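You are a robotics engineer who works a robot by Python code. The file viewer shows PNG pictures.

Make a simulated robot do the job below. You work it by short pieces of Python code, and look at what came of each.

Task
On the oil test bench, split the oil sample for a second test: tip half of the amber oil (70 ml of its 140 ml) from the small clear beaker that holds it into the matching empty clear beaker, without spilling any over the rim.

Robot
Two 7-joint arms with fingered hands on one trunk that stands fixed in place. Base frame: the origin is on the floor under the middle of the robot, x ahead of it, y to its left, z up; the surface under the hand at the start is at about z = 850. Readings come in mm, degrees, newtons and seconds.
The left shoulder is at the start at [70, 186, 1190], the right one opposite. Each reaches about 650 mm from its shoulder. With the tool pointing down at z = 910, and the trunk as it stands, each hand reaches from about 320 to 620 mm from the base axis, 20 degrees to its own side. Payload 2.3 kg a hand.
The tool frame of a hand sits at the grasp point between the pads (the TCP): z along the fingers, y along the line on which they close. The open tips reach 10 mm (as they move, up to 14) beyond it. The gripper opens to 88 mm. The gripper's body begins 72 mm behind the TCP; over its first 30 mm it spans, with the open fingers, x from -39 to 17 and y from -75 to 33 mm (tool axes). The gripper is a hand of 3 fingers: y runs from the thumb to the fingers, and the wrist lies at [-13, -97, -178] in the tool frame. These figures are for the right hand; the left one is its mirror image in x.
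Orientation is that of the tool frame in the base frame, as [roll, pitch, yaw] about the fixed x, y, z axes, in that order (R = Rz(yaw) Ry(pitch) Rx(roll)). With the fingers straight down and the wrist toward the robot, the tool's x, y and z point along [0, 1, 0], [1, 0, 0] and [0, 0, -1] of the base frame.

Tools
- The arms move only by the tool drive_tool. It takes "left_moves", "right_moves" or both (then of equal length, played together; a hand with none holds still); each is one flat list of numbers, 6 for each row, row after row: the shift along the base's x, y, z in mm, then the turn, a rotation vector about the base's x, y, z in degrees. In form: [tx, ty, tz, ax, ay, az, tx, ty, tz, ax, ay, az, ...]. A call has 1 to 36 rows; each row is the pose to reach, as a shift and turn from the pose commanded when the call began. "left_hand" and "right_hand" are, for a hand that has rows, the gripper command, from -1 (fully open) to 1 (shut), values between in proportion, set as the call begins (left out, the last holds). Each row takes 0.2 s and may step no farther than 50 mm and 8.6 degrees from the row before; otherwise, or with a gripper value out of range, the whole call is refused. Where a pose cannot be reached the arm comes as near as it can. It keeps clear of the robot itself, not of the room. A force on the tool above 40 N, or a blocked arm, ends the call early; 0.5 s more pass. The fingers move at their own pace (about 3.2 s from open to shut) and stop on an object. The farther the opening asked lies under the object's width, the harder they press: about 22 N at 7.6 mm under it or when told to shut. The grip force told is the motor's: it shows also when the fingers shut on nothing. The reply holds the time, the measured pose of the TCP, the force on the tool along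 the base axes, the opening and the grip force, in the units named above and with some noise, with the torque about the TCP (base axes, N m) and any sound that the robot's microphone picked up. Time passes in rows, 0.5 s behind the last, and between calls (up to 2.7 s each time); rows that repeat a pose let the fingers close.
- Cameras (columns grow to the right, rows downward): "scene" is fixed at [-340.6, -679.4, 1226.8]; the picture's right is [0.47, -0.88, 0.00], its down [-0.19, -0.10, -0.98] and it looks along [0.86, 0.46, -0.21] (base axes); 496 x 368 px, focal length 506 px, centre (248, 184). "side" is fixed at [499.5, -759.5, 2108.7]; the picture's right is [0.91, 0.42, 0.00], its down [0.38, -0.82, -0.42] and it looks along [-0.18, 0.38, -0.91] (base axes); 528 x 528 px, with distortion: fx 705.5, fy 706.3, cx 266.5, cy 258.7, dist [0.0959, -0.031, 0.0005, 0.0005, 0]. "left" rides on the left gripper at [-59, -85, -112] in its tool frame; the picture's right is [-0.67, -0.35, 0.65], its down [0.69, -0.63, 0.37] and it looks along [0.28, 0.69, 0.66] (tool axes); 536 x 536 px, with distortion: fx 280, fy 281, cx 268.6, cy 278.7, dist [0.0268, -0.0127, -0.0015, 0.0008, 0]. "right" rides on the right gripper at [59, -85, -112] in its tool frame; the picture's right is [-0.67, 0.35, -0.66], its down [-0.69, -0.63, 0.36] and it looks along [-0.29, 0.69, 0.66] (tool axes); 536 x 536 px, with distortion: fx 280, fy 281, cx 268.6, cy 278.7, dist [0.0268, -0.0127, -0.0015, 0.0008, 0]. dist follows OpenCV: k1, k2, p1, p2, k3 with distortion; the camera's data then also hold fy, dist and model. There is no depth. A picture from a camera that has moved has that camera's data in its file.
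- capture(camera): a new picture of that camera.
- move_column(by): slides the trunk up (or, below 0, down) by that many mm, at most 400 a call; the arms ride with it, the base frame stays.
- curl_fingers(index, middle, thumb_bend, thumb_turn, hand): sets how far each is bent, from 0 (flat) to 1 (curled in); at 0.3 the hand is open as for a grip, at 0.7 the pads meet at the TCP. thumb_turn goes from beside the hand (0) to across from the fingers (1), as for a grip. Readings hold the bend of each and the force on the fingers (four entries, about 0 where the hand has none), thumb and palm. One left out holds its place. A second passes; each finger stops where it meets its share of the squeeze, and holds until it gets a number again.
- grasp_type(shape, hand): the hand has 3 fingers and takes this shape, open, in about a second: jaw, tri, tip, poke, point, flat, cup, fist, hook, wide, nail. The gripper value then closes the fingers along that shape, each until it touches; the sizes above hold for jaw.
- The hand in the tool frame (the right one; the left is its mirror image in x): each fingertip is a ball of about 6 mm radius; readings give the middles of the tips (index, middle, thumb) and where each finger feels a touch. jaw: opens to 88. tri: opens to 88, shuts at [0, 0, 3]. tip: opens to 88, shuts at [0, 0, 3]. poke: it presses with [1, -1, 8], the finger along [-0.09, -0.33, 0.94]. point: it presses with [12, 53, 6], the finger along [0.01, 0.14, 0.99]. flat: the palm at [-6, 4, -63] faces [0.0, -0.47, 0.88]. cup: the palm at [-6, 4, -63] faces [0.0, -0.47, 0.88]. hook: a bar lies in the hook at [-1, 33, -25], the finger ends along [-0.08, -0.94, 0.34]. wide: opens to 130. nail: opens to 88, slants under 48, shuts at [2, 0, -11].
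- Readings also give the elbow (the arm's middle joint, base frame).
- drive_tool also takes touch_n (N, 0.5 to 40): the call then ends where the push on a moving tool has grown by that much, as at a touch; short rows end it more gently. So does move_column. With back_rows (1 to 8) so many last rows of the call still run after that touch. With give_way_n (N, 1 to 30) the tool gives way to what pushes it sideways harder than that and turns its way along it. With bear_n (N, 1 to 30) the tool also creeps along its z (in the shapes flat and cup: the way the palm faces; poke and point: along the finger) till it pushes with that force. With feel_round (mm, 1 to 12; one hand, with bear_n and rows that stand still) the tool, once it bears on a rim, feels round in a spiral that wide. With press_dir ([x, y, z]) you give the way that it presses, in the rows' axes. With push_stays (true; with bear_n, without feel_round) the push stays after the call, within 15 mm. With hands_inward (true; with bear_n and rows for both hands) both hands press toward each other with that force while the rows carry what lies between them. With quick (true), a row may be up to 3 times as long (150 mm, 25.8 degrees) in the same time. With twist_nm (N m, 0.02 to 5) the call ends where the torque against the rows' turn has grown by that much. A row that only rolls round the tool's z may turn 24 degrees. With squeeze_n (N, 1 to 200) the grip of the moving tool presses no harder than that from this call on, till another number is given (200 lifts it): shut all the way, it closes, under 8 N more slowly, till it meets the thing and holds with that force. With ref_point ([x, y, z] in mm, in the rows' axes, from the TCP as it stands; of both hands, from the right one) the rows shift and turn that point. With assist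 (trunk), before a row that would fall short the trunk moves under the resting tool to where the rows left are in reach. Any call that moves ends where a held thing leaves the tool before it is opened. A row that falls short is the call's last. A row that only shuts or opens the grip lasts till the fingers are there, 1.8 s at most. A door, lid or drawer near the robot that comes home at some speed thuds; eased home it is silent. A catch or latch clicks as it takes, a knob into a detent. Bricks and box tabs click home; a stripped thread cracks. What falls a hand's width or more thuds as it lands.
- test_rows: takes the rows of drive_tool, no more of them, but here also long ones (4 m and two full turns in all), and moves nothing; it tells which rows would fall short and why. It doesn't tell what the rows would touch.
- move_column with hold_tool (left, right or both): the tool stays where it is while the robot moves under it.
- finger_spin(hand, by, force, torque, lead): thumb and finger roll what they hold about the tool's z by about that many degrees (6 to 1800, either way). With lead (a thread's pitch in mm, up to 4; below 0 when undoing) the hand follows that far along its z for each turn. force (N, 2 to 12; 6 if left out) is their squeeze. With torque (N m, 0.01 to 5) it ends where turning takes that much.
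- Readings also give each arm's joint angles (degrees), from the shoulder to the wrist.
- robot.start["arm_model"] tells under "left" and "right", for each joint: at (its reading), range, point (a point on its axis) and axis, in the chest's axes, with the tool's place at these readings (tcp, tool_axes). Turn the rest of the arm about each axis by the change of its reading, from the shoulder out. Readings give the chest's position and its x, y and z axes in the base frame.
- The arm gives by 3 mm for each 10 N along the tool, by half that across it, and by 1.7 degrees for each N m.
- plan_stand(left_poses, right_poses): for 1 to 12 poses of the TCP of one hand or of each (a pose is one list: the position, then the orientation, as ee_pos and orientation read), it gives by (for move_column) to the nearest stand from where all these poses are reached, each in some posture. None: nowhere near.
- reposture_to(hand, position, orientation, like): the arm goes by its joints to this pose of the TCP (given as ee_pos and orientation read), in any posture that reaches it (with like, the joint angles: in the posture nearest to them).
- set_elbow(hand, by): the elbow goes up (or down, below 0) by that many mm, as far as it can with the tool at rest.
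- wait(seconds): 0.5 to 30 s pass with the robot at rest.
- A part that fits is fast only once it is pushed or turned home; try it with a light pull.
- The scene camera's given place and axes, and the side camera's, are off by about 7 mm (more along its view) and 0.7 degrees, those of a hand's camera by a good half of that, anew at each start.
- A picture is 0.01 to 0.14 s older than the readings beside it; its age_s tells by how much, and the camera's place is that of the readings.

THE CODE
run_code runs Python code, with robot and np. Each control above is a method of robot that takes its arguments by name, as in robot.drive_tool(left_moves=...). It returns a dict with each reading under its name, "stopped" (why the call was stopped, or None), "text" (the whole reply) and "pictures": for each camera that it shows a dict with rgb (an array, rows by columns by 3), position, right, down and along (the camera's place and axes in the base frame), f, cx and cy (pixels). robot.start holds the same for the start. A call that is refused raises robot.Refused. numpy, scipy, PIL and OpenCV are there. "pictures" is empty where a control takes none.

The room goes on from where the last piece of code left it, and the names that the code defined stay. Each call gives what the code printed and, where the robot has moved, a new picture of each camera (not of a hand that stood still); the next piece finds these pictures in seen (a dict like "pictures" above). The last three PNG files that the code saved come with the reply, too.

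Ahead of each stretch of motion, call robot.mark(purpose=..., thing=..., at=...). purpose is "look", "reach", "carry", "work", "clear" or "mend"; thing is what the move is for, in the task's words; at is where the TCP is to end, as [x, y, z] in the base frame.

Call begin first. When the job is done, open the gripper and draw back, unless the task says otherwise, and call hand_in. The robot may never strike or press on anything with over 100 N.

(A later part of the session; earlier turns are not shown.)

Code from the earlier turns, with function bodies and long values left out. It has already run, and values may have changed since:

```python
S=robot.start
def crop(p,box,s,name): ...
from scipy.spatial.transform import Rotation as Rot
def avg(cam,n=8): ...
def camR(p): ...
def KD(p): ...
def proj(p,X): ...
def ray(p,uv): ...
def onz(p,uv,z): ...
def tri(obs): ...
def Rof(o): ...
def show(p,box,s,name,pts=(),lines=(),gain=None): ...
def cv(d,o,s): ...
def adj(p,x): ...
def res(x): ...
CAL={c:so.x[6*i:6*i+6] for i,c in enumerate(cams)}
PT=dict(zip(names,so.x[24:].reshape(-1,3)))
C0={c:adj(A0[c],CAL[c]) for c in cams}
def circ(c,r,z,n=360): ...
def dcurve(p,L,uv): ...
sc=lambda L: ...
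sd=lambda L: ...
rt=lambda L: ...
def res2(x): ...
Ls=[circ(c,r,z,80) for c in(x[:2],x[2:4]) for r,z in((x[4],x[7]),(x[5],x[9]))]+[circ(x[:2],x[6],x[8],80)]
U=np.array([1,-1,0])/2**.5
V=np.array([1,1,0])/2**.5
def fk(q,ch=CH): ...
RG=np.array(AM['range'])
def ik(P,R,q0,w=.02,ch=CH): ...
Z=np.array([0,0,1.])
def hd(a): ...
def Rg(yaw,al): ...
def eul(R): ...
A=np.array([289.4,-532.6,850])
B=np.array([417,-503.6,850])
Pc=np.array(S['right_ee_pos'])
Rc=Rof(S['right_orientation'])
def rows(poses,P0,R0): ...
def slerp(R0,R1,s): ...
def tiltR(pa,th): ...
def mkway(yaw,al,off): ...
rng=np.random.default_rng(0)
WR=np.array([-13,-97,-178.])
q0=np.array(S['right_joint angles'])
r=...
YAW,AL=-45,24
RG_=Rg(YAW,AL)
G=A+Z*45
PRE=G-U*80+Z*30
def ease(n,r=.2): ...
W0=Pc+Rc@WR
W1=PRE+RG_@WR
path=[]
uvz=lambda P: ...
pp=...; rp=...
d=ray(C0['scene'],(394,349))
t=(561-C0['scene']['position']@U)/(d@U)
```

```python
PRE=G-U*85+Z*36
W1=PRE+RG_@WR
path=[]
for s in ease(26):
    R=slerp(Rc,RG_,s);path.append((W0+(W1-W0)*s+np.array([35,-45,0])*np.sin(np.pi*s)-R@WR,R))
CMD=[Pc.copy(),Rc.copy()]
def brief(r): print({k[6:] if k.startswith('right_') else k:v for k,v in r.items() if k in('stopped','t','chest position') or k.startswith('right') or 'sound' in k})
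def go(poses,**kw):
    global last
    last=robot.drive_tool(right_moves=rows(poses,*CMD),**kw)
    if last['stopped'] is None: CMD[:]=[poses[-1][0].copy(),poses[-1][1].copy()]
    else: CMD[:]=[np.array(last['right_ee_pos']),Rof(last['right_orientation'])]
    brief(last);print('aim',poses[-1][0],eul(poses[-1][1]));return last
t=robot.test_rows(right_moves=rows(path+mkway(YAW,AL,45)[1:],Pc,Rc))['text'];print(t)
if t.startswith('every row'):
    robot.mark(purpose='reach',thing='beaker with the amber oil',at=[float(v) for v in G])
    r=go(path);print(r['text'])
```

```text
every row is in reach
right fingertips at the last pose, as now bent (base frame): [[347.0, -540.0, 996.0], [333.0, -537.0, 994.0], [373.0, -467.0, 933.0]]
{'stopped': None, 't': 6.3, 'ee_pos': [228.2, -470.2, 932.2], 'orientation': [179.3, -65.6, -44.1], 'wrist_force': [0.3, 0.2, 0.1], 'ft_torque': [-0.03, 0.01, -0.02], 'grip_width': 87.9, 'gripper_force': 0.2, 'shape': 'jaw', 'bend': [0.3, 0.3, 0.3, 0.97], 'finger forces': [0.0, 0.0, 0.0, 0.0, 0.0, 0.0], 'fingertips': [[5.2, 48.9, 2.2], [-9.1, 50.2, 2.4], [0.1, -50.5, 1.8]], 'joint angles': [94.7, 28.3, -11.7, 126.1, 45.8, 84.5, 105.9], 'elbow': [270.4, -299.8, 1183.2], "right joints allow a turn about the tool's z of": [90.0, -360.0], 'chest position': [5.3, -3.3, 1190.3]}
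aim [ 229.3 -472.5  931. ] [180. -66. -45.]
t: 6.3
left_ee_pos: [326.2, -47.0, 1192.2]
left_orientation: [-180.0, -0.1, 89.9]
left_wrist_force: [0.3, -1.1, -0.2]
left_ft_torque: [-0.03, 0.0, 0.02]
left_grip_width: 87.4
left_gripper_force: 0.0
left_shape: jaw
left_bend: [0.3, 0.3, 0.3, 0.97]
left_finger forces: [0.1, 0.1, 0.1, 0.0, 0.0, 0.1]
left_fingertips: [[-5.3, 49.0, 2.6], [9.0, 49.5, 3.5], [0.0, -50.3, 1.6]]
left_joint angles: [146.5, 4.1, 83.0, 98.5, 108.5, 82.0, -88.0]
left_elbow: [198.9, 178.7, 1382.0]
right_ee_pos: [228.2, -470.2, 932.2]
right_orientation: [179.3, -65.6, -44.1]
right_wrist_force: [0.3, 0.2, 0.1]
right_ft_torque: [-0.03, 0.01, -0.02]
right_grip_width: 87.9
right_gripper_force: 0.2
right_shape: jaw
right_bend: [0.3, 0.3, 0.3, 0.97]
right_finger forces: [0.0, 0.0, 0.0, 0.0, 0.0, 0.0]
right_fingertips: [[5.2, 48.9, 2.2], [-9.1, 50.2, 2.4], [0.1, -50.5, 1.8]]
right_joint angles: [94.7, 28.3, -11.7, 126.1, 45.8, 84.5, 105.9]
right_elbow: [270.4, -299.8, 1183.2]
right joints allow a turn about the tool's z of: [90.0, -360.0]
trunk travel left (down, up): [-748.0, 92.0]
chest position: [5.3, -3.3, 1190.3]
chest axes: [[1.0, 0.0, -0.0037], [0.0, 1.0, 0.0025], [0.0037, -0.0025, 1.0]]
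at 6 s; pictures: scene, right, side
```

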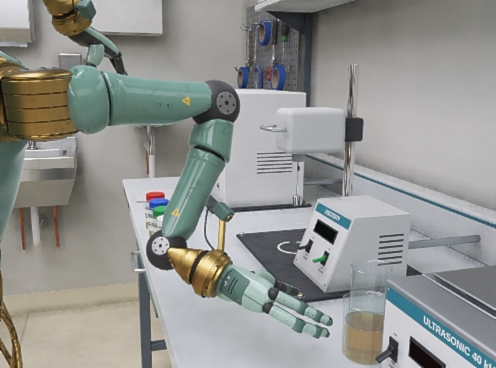

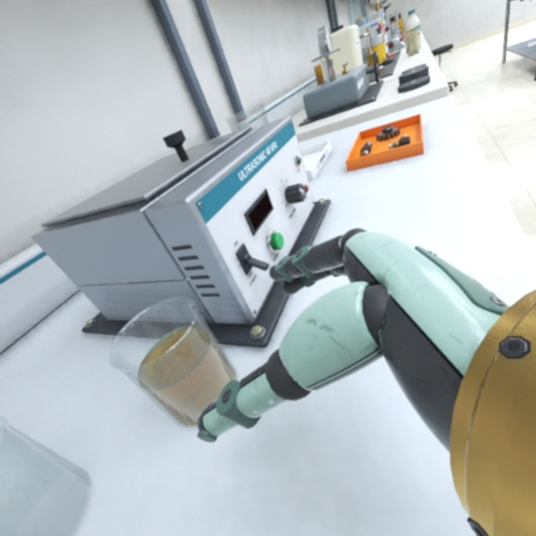

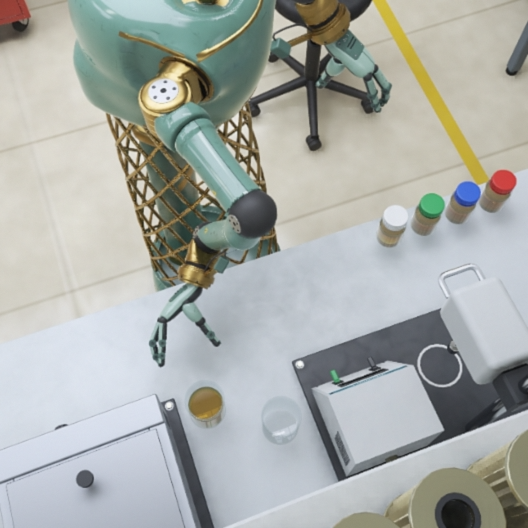

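```python
def state(n=5):
    rs=[robot.capture(camera='side') for _ in range(n)]
    P=np.mean([r['right_ee_pos'] for r in rs],0);R=Rot.from_euler('xyz',[r['right_orientation'] for r in rs],degrees=True).mean().as_matrix()
    return P,R,P+np.array(rs[-1]['right_fingertips'])@R.T,rs[-1]
A1={c:avg(c,6) for c in('scene','side','right')}
C1={c:adj(A1[c],CAL[c]) for c in A1}
r=robot.capture(camera='side');print(r['text'][:600])
try:
    P1,R1,T1,_=state()
except KeyError:
    P1=np.array(last['right_ee_pos']);R1=Rof(last['right_orientation']);T1=P1+np.array(last['right_fingertips'])@R1.T
print(P1,eul(R1),T1)
pts=np.vstack([T1,PT['su'],PT['ut']])
show(C1['scene'],(270,245,420,368),7,'a.png',pts)
show(C1['side'],(130,300,320,460),6,'b.png',pts)
show(C1['right'],(0,180,330,536),4,'c.png',pts,lines=Ls)
```

```text
taken
[ 228.2 -470.2  932.2] [179.3 -65.6 -44.1] [[ 196.74 -507.84  936.27]
 [ 191.72 -504.78  923.17]
 [ 264.94 -435.51  931.29]]
at 6 s; pictures: a.png, b.png, c.png
```

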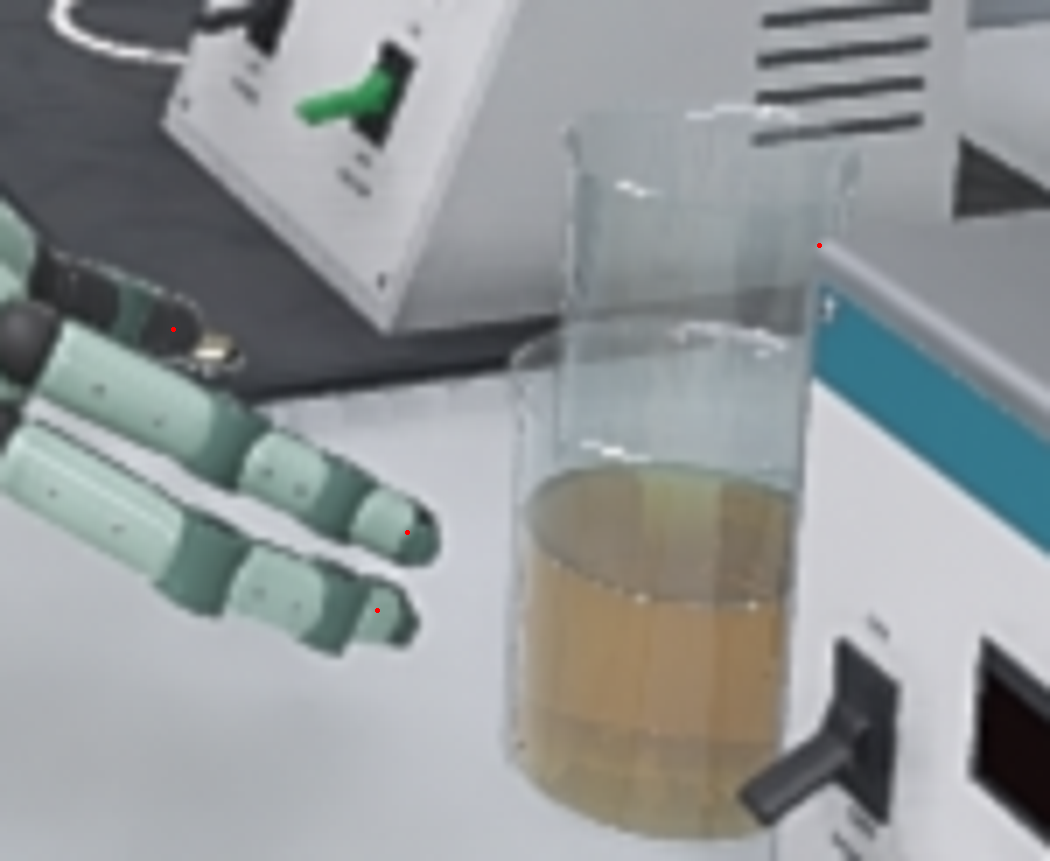

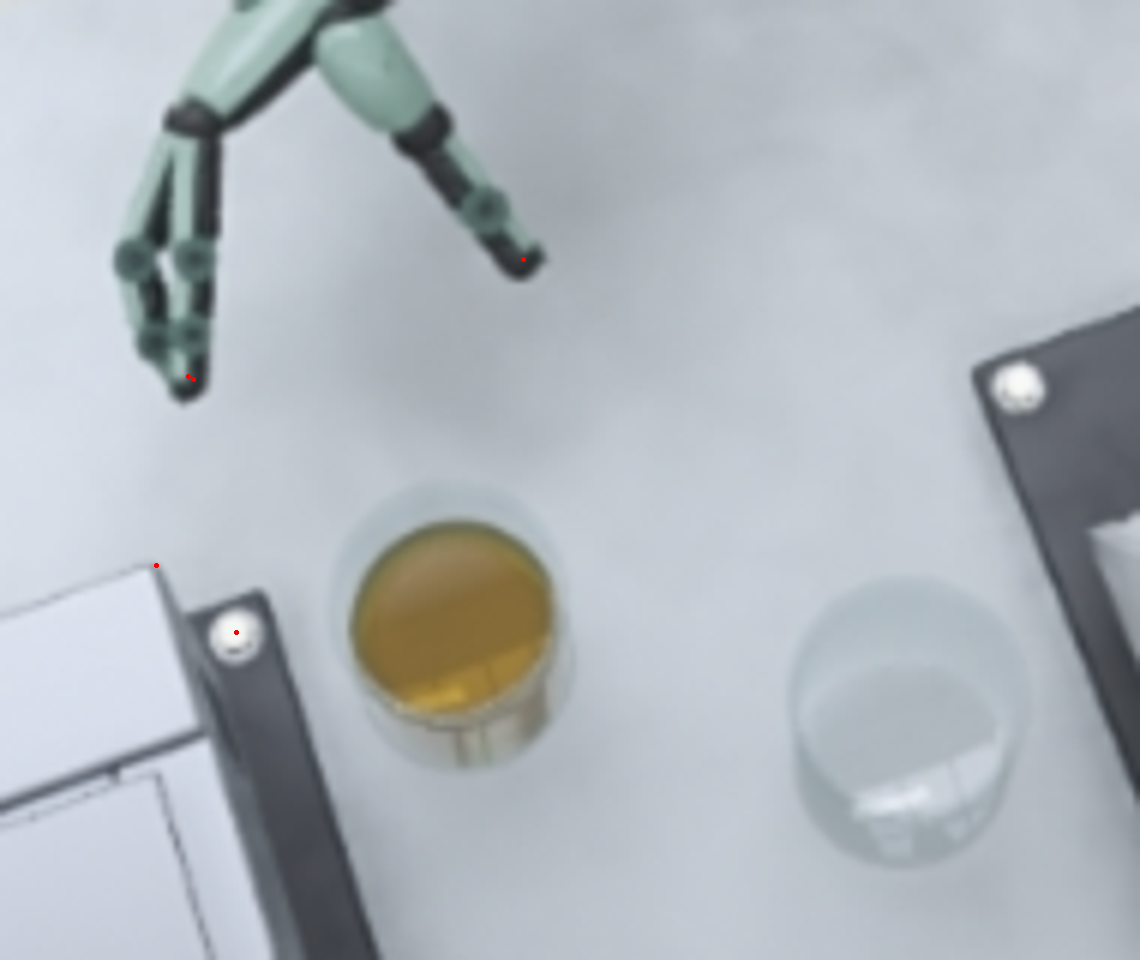

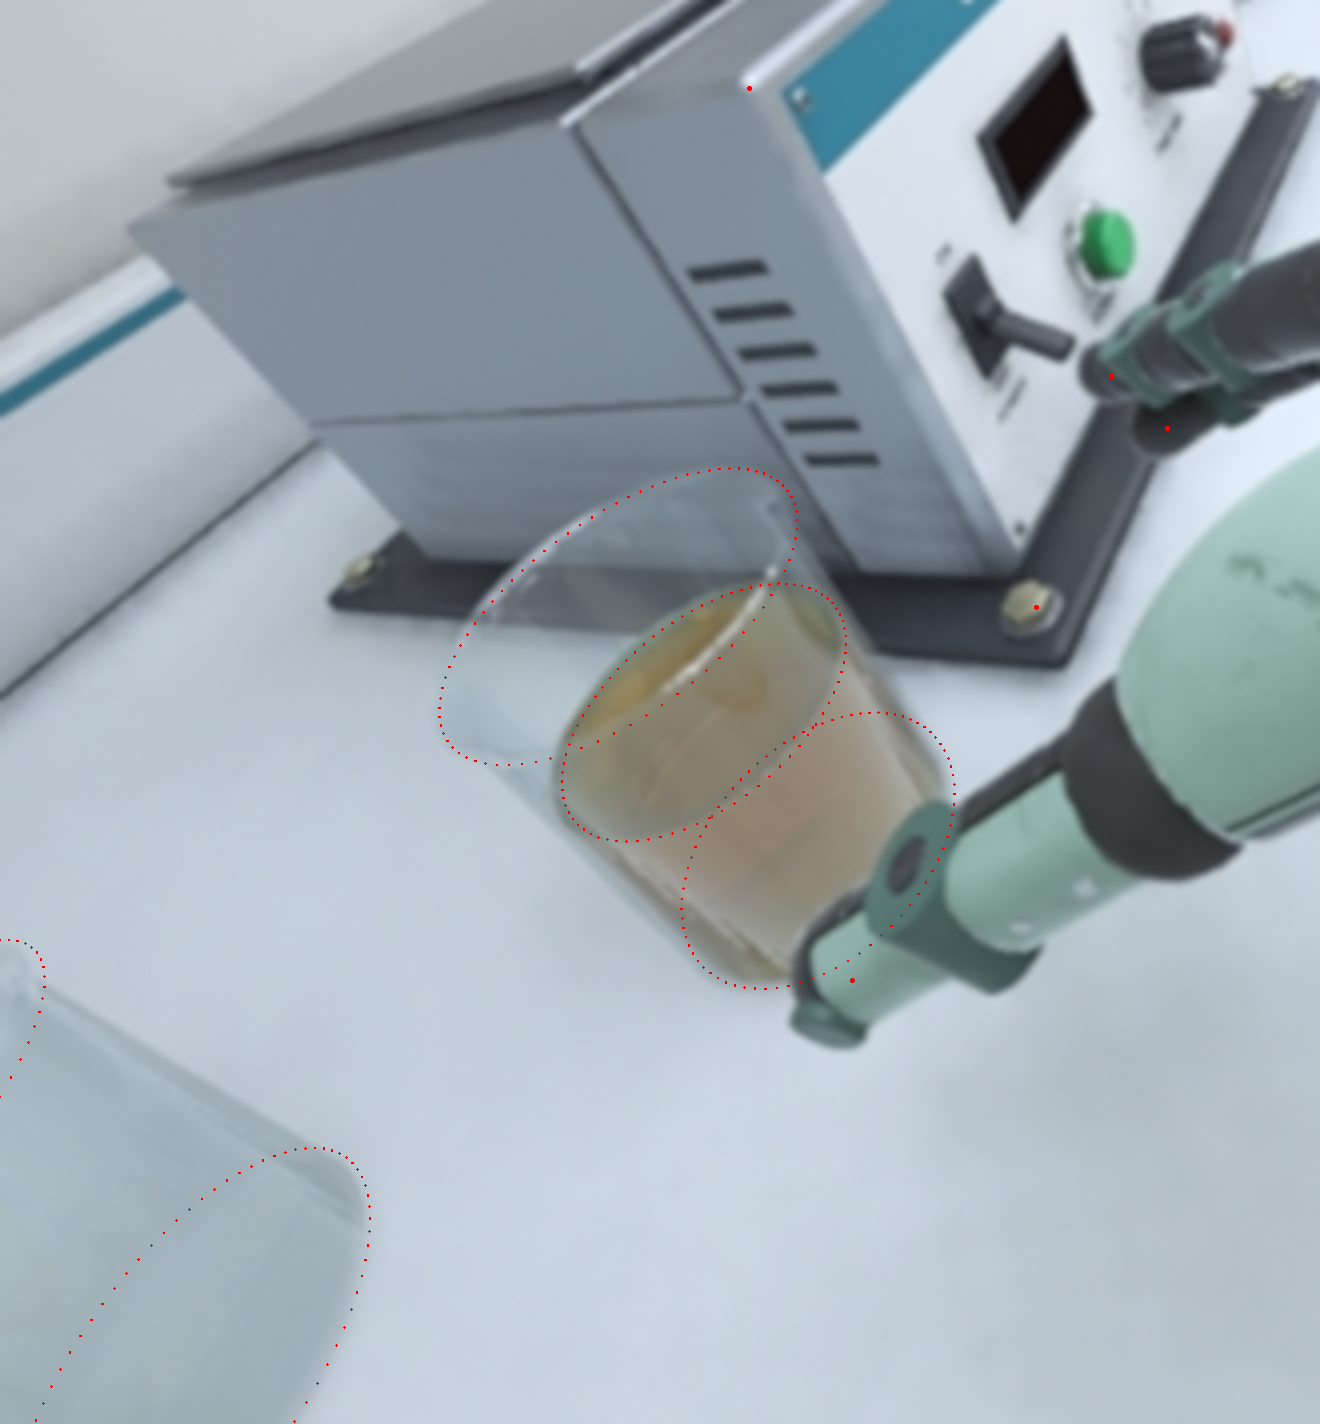

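```python
CMD[:]=[P1.copy(),R1.copy()]
A=np.array([289.8,-532.6,850]);G=A+Z*45
def line(P,R,n,r=.3): 
    P0,R0=CMD; return [(P0+(P-P0)*s,slerp(R0,R,s)) for s in ease(n,r)]
robot.mark(purpose='reach',thing='beaker with the amber oil',at=[float(v) for v in G])
r=go(line(G,RG_,9))
def meas(r):
    P=np.array(r['right_ee_pos']);R=Rof(r['right_orientation']);return P,R,P+np.array(r['right_fingertips'])@R.T
def snap(n=5): return {c:adj(avg(c,n),CAL[c]) for c in('scene','side','right')}
P2,R2,T2=meas(r);print([uvz(t-A) for t in T2])
C2=snap()
show(C2['scene'],(270,245,420,368),6,'a.png',T2)
show(C2['side'],(130,320,320,460),6,'b.png',T2)
show(C2['right'],(40,150,380,480),3,'c.png',T2,lines=Ls)
```

```text
{'stopped': None, 't': 8.4, 'ee_pos': [289.2, -534.0, 895.7], 'orientation': [-179.6, -66.2, -45.3], 'wrist_force': [0.7, -0.4, -0.7], 'ft_torque': [0.02, 0.02, -0.01], 'grip_width': 87.9, 'gripper_force': 0.1, 'shape': 'jaw', 'bend': [0.3, 0.3, 0.3, 0.97], 'finger forces': [0.0, 0.0, 0.0, 0.0, 0.0, 0.0], 'fingertips': [[5.2, 48.9, 2.2], [-9.1, 50.2, 2.4], [0.1, -50.5, 1.8]], 'joint angles': [89.2, 31.7, -11.3, 97.1, 46.9, 67.3, 89.8], 'elbow': [261.6, -310.5, 1165.7], "right joints allow a turn about the tool's z of": [100.0, -360.0], 'chest position': [5.6, -3.8, 1190.3]}
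aim [ 289.8 -532.6  895. ] [180. -66. -45.]
[array([  4.73, -50.32,  49.43]), array([ -0.85, -51.59,  36.26]), array([ 2.19, 49.09, 45.21])]
at 8 s; pictures: scene, right, side, a.png, b.png, c.png
```

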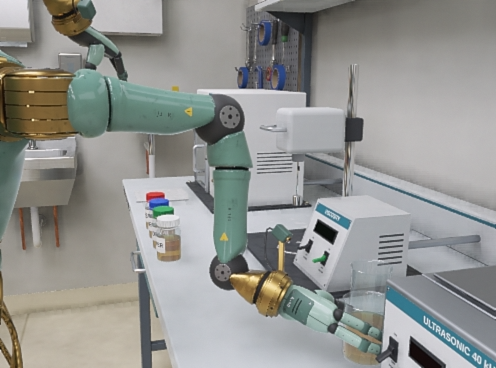

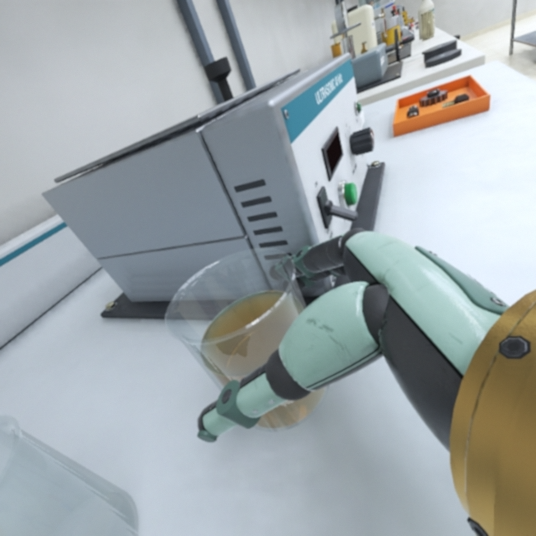

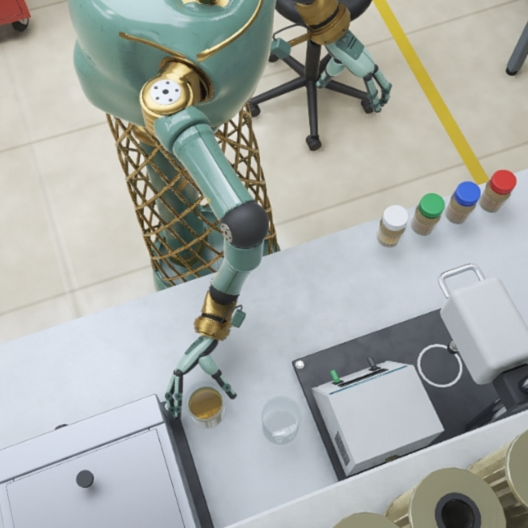

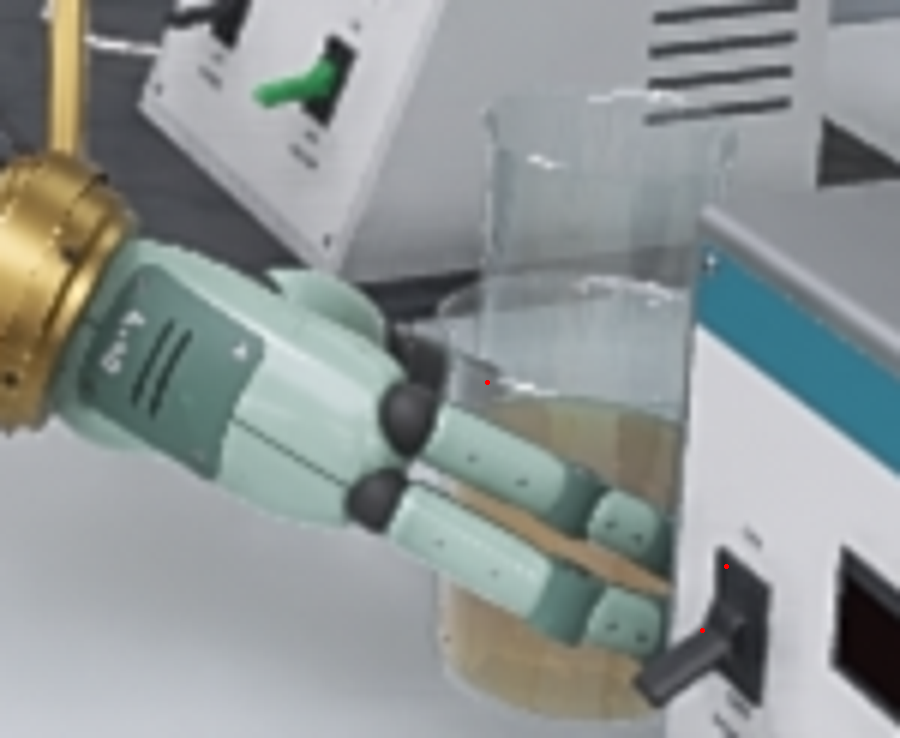

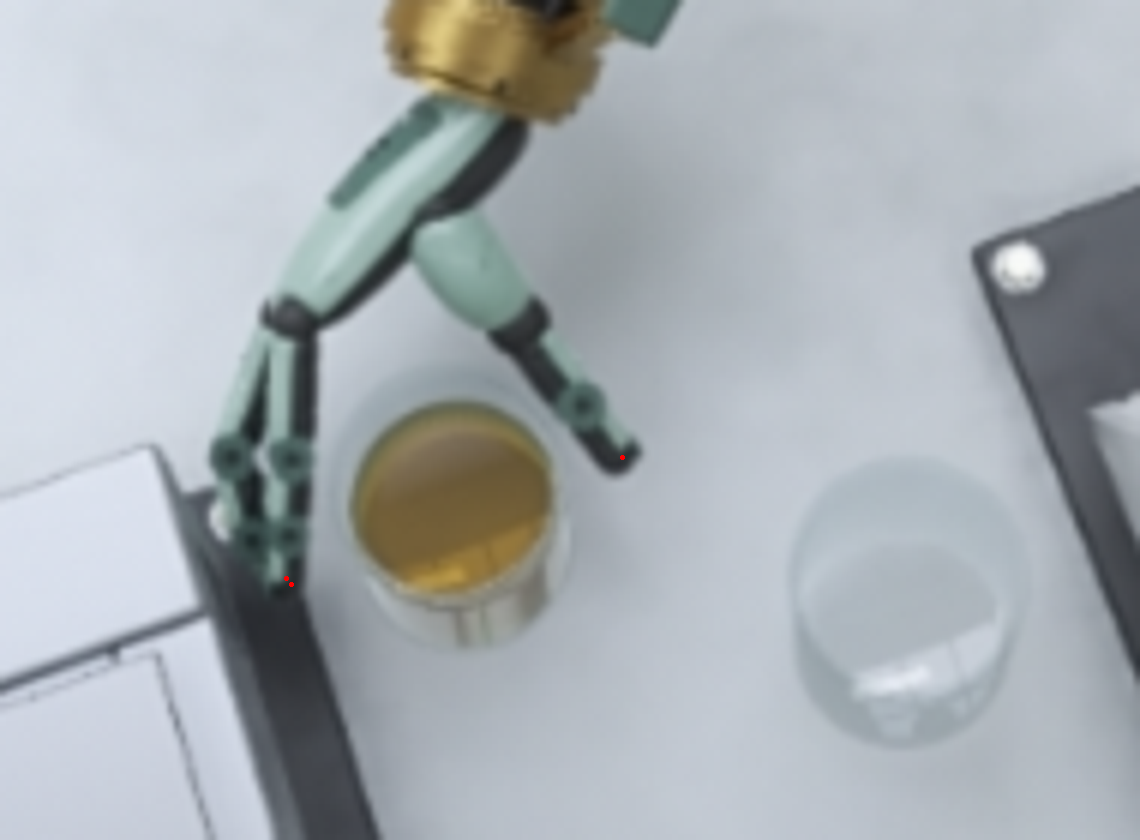

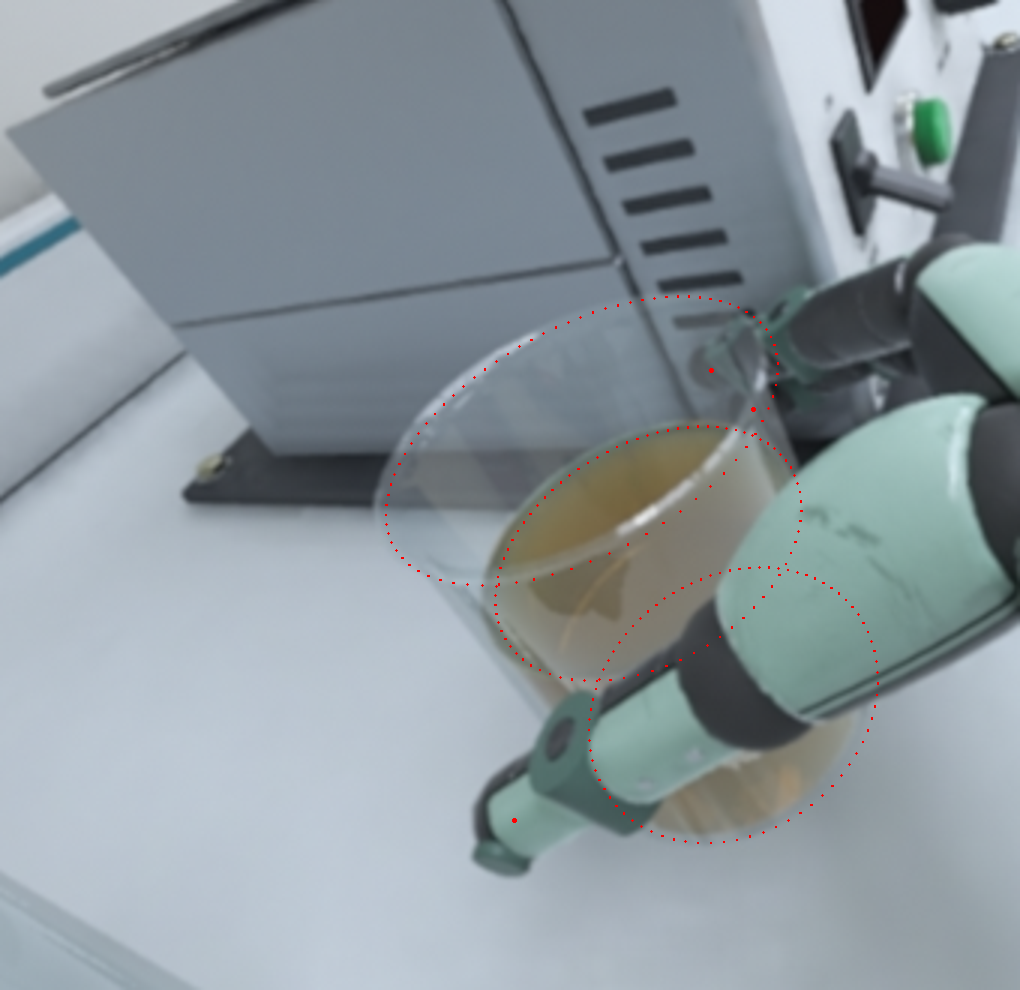

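```python
CMD[:]=[P2.copy(),R2.copy()]
G2=P2+V*1.3
r=go([(G2,R2)]*6,right_hand=1,squeeze_n=15)
print(r['text'])
P3,R3,T3=meas(r);print([uvz(t-A) for t in T3])
C3=snap()
show(C3['scene'],(270,245,420,368),6,'a.png',T3,lines=Ls[:2])
show(C3['side'],(130,320,320,460),6,'b.png',T3,lines=Ls[:2])
show(C3['right'],(120,200,380,460),4,'c.png',T3,lines=Ls)
```

```text
{'stopped': None, 't': 10.1, 'ee_pos': [290.2, -532.0, 895.7], 'orientation': [-179.6, -66.2, -45.2], 'wrist_force': [0.3, -0.2, -0.2], 'mean force': [0.24, 0.25, 0.17], 'ft_torque': [0.01, -0.01, 0.02], 'grip_width': 59.3, 'gripper_force': 14.9, 'shape': 'jaw', 'bend': [0.43, 0.42, 0.44, 0.99], 'finger forces': [8.9, 4.8, 0.0, 0.0, 14.1, 0.0], 'fingertips': [[4.9, 36.1, 3.3], [-9.5, 36.9, 3.6], [-0.3, -35.8, 2.2]], 'touch': [[5.4, 32.8, 2.8], [-8.9, 33.0, 3.1], [-0.2, -31.6, 2.8]], 'joint angles': [89.2, 31.5, -11.1, 96.9, 47.2, 67.3, 89.5], 'elbow': [259.7, -308.3, 1165.1], "right joints allow a turn about the tool's z of": [100.0, -360.0], 'chest position': [5.8, -3.6, 1190.3]}
aim [ 290.12 -533.08  895.7 ] [-179.6  -66.2  -45.3]
t: 10.1
left_ee_pos: [326.5, -47.0, 1192.2]
left_orientation: [-180.0, -0.1, 89.9]
left_wrist_force: [0.5, 0.2, 0.0]
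left_mean force: [-0.2, 0.07, 0.22]
left_ft_torque: [0.02, -0.02, -0.02]
left_grip_width: 87.4
left_gripper_force: 0.0
left_shape: jaw
left_bend: [0.3, 0.3, 0.3, 0.97]
left_finger forces: [0.0, 0.0, 0.1, 0.1, 0.0, 0.0]
left_fingertips: [[-5.3, 49.0, 2.6], [9.0, 49.5, 3.5], [0.0, -50.3, 1.6]]
left_joint angles: [146.6, 4.2, 83.1, 98.7, 108.5, 82.0, -88.0]
left_elbow: [201.3, 178.2, 1384.3]
right_ee_pos: [290.2, -532.0, 895.7]
right_orientation: [-179.6, -66.2, -45.2]
right_wrist_force: [0.3, -0.2, -0.2]
right_mean force: [0.24, 0.25, 0.17]
right_ft_torque: [0.01, -0.01, 0.02]
right_grip_width: 59.3
right_gripper_force: 14.9
right_shape: jaw
right_bend: [0.43, 0.42, 0.44, 0.99]
right_finger forces: [8.9, 4.8, 0.0, 0.0, 14.1, 0.0]
right_fingertips: [[4.9, 36.1, 3.3], [-9.5, 36.9, 3.6], [-0.3, -35.8, 2.2]]
right_touch: [[5.4, 32.8, 2.8], [-8.9, 33.0, 3.1], [-0.2, -31.6, 2.8]]
right_joint angles: [89.2, 31.5, -11.1, 96.9, 47.2, 67.3, 89.5]
right_elbow: [259.7, -308.3, 1165.1]
right joints allow a turn about the tool's z of: [100.0, -360.0]
trunk travel left (down, up): [-748.0, 92.0]
chest position: [5.8, -3.6, 1190.3]
chest axes: [[1.0, 0.0001, -0.0041], [0.0, 1.0, 0.0027], [0.0041, -0.0027, 1.0]]
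[array([  4.96, -35.39,  48.75]), array([ -0.57, -36.17,  35.45]), array([ 1.65, 36.52, 44.64])]
at 10 s; pictures: scene, right, side, a.png, b.png, c.png
```

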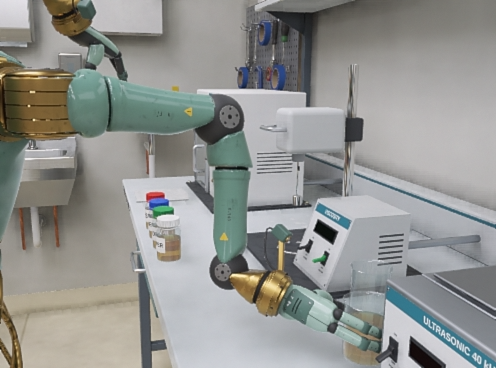

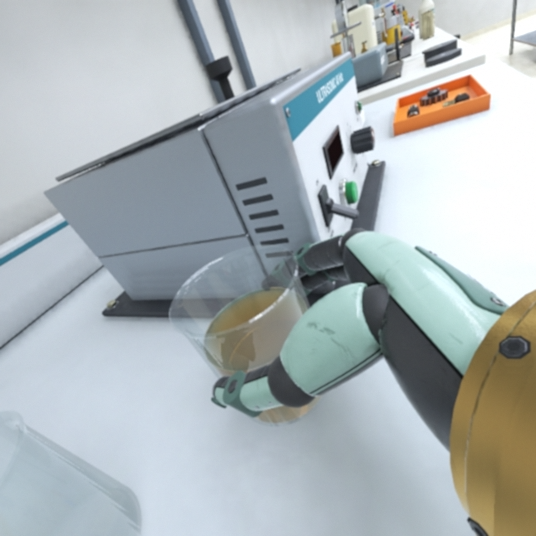

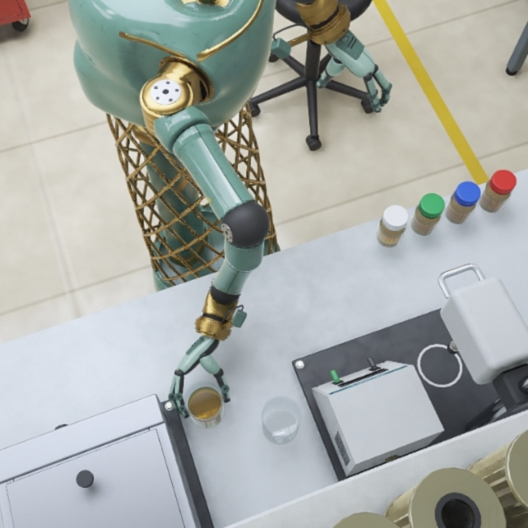

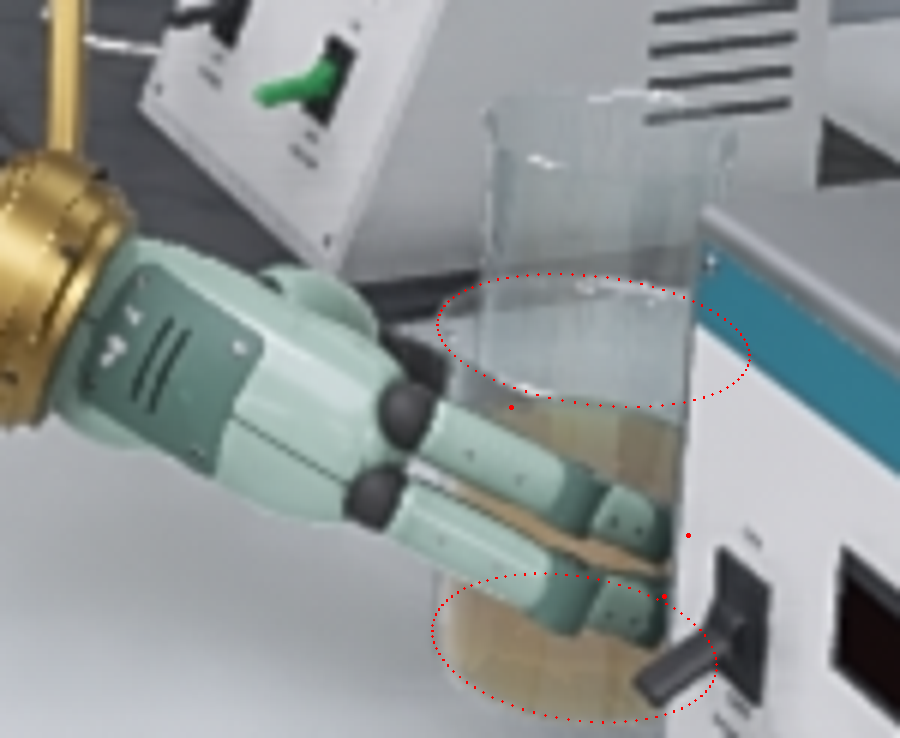

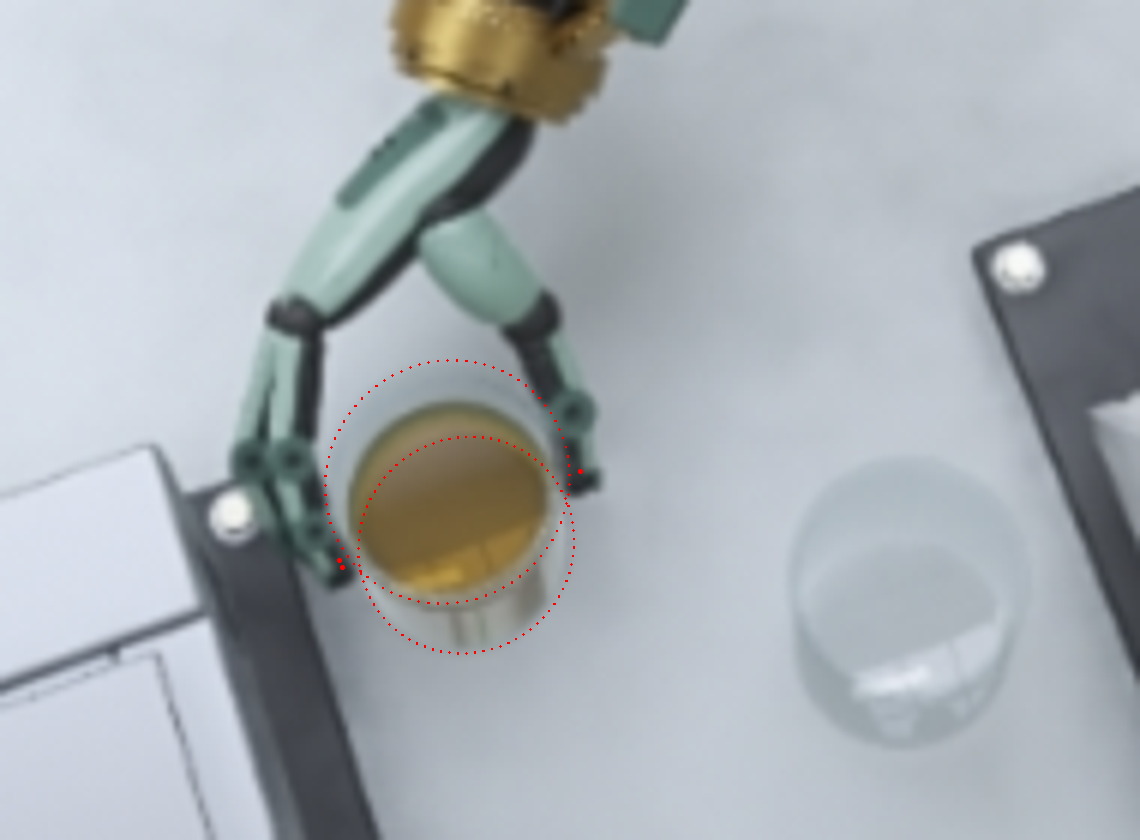

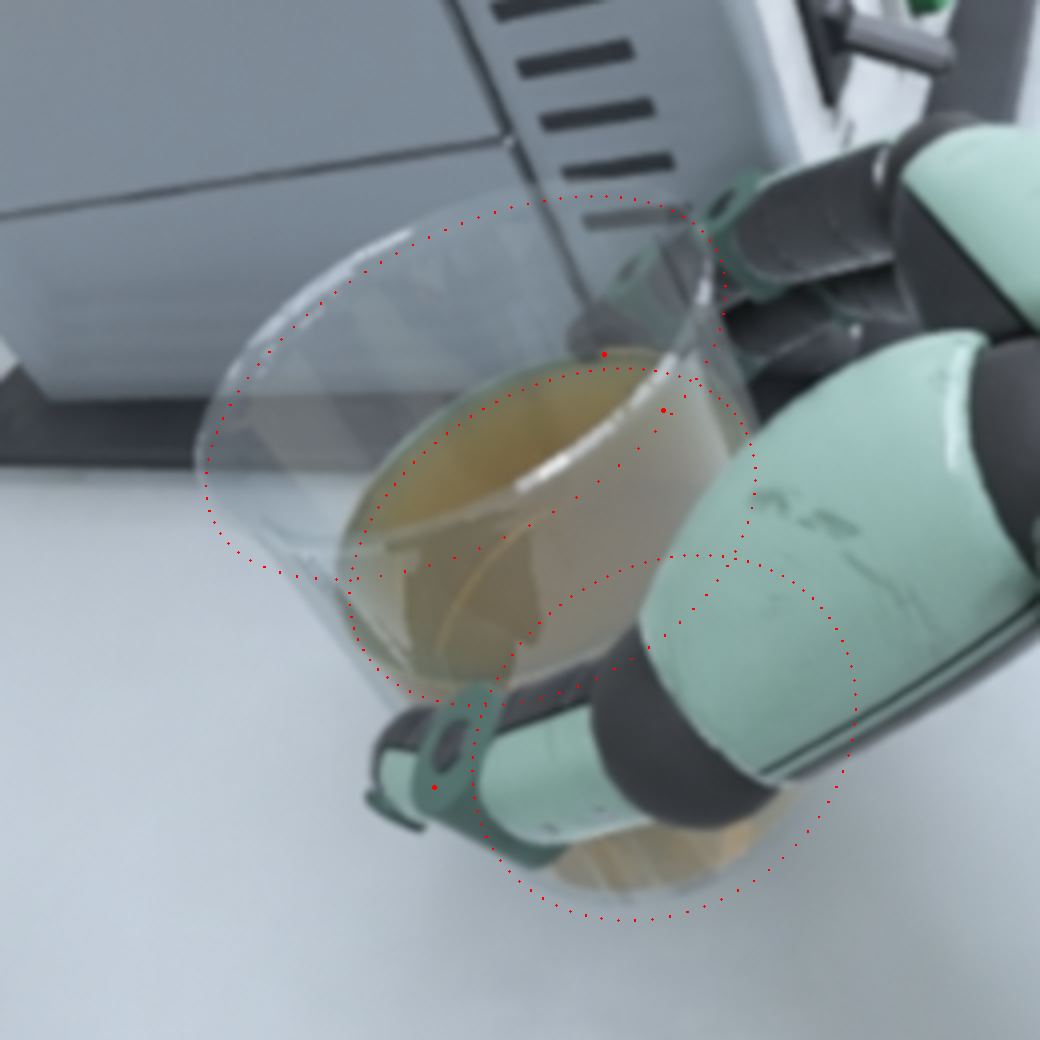

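```python
CMD[:]=[P3.copy(),R3.copy()]
A3=np.array([289.3,-532.8,850.]); HB=80.; PA=3.
def cyl(c,r=32,H=HB,n=72): return np.vstack([circ(c,r,c[2]+z,n) for z in np.linspace(0,H,21)]+[circ(c,34,c[2]+H-1,n)])
BT=(cyl(A3)-P3)@R3   # held beaker, tool frame
def caps(a,b,ra,rb,n=8): return [(np.array(a)+(np.array(b)-np.array(a))*s,ra+(rb-ra)*s) for s in np.linspace(0,1,n)]
HAND=caps((0,-37,2),(2,-42,-22),9,10)+caps((2,-42,-22),(8,-43,-50),10,12)+caps((8,-43,-50),(10,-45,-80),12,20)+caps((-13,-50,-112),(-13,-97,-178),44,34)+caps((59,-85,-112),(66,-102,-128),25,25,3)+caps((-2,38,3),(-2,48,-35),14,22)+caps((-2,48,-35),(-8,15,-70),22,30)
HP=np.array([h[0] for h in HAND]);HR=np.array([h[1] for h in HAND])
def dB(X):
    r=np.hypot(X[:,0]-B[0],X[:,1]-B[1])-34;z=X[:,2]-930
    return np.hypot(np.maximum(r,0),np.maximum(z,0))+np.minimum(np.maximum(r,z),0)
def dbox(X,lo,hi):
    Y=np.c_[X@U,X@V,X[:,2]];return np.linalg.norm(np.maximum(0,np.maximum(np.array(lo)-Y,Y-np.array(hi))),axis=1)
def clear(P,R):
    b=P+BT@R.T;h=P+HP@R.T
    vi=((600,12,850),(770,165,988));ul=((560,-600,850),(800,-241,1000))
    return np.array([dB(b).min(),(dB(h)-HR).min(),dbox(b,*vi).min(),(dbox(h,*vi)-HR).min(),dbox(b,*ul).min(),(dbox(h,*ul)-HR).min(),b[:,2].min()-850]).round()
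LIP0=A3+Z*HB+hd(PA)*33-P3
def pour(th,s,h):
    Tm=tiltR(PA,th);return B+Z*(80+h)+hd(PA)*s-Tm@LIP0,Tm@R3
for th,s,h in[(30,-22,36),(36,-16,36),(40,-14,35),(45,-14,30),(50,-14,26),(55,-14,23),(60,-14,20),(65,-14,18)]:
    P,R=pour(th,s,h);print(th,s,h,P,clear(P,R),uvz(P+R@[59,-85,-112]))
def vol(th,r=29.7,H=77.):
    x=np.linspace(-r,r,2001);d=np.clip(H-(r-x)*np.tan(np.radians(th)),0,None);return np.trapezoid(d*2*np.sqrt(np.maximum(r*r-x*x,0)),x)/1000
for H in(75,77,79):print(H,[(t,round(vol(t,H=H))) for t in(36,38,40,42,45,50,55,58,60,62,64)])
print((A3+hd(PA)*33-B)@hd(PA),(A3-B)@hd(PA+90))
```

```text
30 -22 36 [ 350.14 -506.35  952.33] [ 9.  8. 80. 36. 83. 71. 47.] [ 559.08    9.98 1033.43]
36 -16 36 [ 354.95 -506.1   957.09] [ 8.  7. 75. 29. 84. 77. 52.] [ 567.77   19.62 1031.66]
40 -14 35 [ 356.44 -506.02  959.33] [ 8.  7. 73. 25. 84. 81. 54.] [ 572.13   24.47 1029.07]
45 -14 30 [ 356.12 -506.04  958.42] [ 8.  7. 73. 16. 83. 84. 54.] [ 575.81   28.55 1021.65]
50 -14 26 [ 356.16 -506.04  958.51] [ 8.  8. 72.  9. 82. 87. 55.] [ 579.33   32.46 1014.77]
55 -14 23 [ 356.56 -506.01  959.59] [ 9.  9. 71.  2. 81. 90. 58.] [ 582.66   36.17 1008.43]
60 -14 20 [ 357.31 -505.98  960.61] [ 8. 10. 71. -5. 81. 92. 61.] [ 585.79   39.64 1001.67]
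65 -14 18 [ 358.41 -505.92  962.56] [  9.  11.  70. -11.  81.  94.  65.] [588.69  42.86 995.52]
75 [(36, 148), (38, 144), (40, 139), (42, 134), (45, 126), (50, 110), (55, 91), (58, 80), (60, 72), (62, 65), (64, 58)]
77 [(36, 154), (38, 149), (40, 144), (42, 139), (45, 131), (50, 115), (55, 96), (58, 84), (60, 77), (62, 69), (64, 62)]
79 [(36, 159), (38, 155), (40, 150), (42, 145), (45, 137), (50, 121), (55, 102), (58, 89), (60, 81), (62, 73), (64, 66)]
-96.05320151045302 -22.47668080260956
at 10 s; pictures: none, as the robot has not moved
```

```python
PE,RE=pour(32,-19,38)
def carry(s,Pa=None,Pe=None,Re=None):
    Pa=P3 if Pa is None else Pa;Pe=PE if Pe is None else Pe;Re=RE if Re is None else Re
    c1=Pa+Z*40;c2=Pe-(Pe-Pa)*[.55,.55,0]
    P=(1-s)**3*Pa+3*s*(1-s)**2*c1+3*s*s*(1-s)*c2+s**3*Pe
    k=np.clip((s-.25)/.75,0,1);k=k*k*(2-k)
    return P,slerp(R3,Re,k)
path=[carry(s) for s in ease(18,.3)]
cl=np.array([clear(*p) for p in path]);print(cl)
t=robot.test_rows(right_moves=rows(path+[pour(40,-14,35),pour(50,-14,26),pour(66,-14,18)],*CMD))['text'];print(t)
if t.startswith('every row') and cl[:,:2].min()>=6:
    robot.mark(purpose='carry',thing='beaker with the amber oil',at=[float(v) for v in PE])
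    r=go(path)
    def held(P,R): return [P+((circ(A3,rr,z,80)-P3)@R3)@R.T for rr,z in((34,929.5),(31.5,852))]
    LB=[circ(B,34,929.5,80),circ(B,31.5,852,80)]
    def look(r,ov=True):
        global C,P,R
        P,R,T=meas(r);ax=R@R3.T@Z;print('tilt',np.degrees(np.arccos(ax[2])),'lip',P+R@R3.T@LIP0-B,clear(P,R))
        C=snap();L=held(P,R)+LB if ov else []
        show(C['scene'],(310,210,420,340),8,'a.png',lines=L)
        show(C['side'],(200,360,330,460),8,'b.png',lines=L)
        show(C['right'],(0,200,380,536),3,'c.png',lines=L)
    look(r)
```

```text
[[ 63.  56. 151. 113.  35.   3.   1.]
 [ 63.  56. 151. 113.  35.   3.   3.]
 [ 63.  56. 151. 113.  35.   3.   8.]
 [ 63.  55. 150. 114.  36.   3.  13.]
 [ 62.  54. 148. 114.  38.   5.  20.]
 [ 59.  51. 146. 113.  40.   7.  27.]
 [ 55.  47. 141. 110.  44.  10.  34.]
 [ 51.  43. 136. 104.  48.  14.  38.]
 [ 46.  39. 130.  96.  52.  19.  42.]
 [ 41.  34. 122.  87.  55.  26.  45.]
 [ 35.  29. 115.  77.  60.  34.  47.]
 [ 30.  24. 106.  66.  64.  42.  49.]
 [ 24.  19.  98.  55.  69.  51.  50.]
 [ 18.  15.  90.  47.  74.  59.  50.]
 [ 14.  12.  85.  41.  78.  65.  51.]
 [ 11.   9.  81.  38.  81.  70.  51.]
 [  9.   8.  78.  36.  83.  73.  51.]
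 [  8.   8.  77.  35.  84.  74.  51.]]
every row is in reach
right fingertips at the last pose, as now bent (base frame): [[353.0, -534.0, 985.0], [340.0, -532.0, 984.0], [368.0, -484.0, 936.0]]
{'stopped': None, 't': 14.1, 'ee_pos': [352.7, -505.9, 955.7], 'orientation': [149.3, -39.5, -20.0], 'wrist_force': [0.1, 0.1, -2.1], 'ft_torque': [0.0, 0.0, -0.02], 'grip_width': 59.4, 'gripper_force': 14.5, 'shape': 'jaw', 'bend': [0.43, 0.43, 0.44, 0.99], 'finger forces': [9.3, 5.0, 0.0, 0.0, 14.9, 0.0], 'fingertips': [[5.3, 35.8, 4.3], [-9.0, 36.4, 3.2], [-0.3, -35.8, 2.2]], 'touch': [[4.9, 32.9, 3.2], [-9.8, 33.2, 2.3], [0.4, -32.0, 2.6]], 'joint angles': [106.0, 18.4, -13.4, 92.9, 79.0, 62.4, 31.2], 'elbow': [281.9, -263.5, 1226.2], "right joints allow a turn about the tool's z of": [170.0, -360.0], 'chest position': [5.3, -3.1, 1190.3]}
aim [ 352.68 -506.22  955.9 ] [149.7  -39.3  -19.88]
tilt 31.938647751021698 lip [-18.97  -0.9  117.85] [ 8.  7. 77. 34. 84. 74. 50.]
at 15 s; pictures: scene, right, side, a.png, b.png, c.png
```

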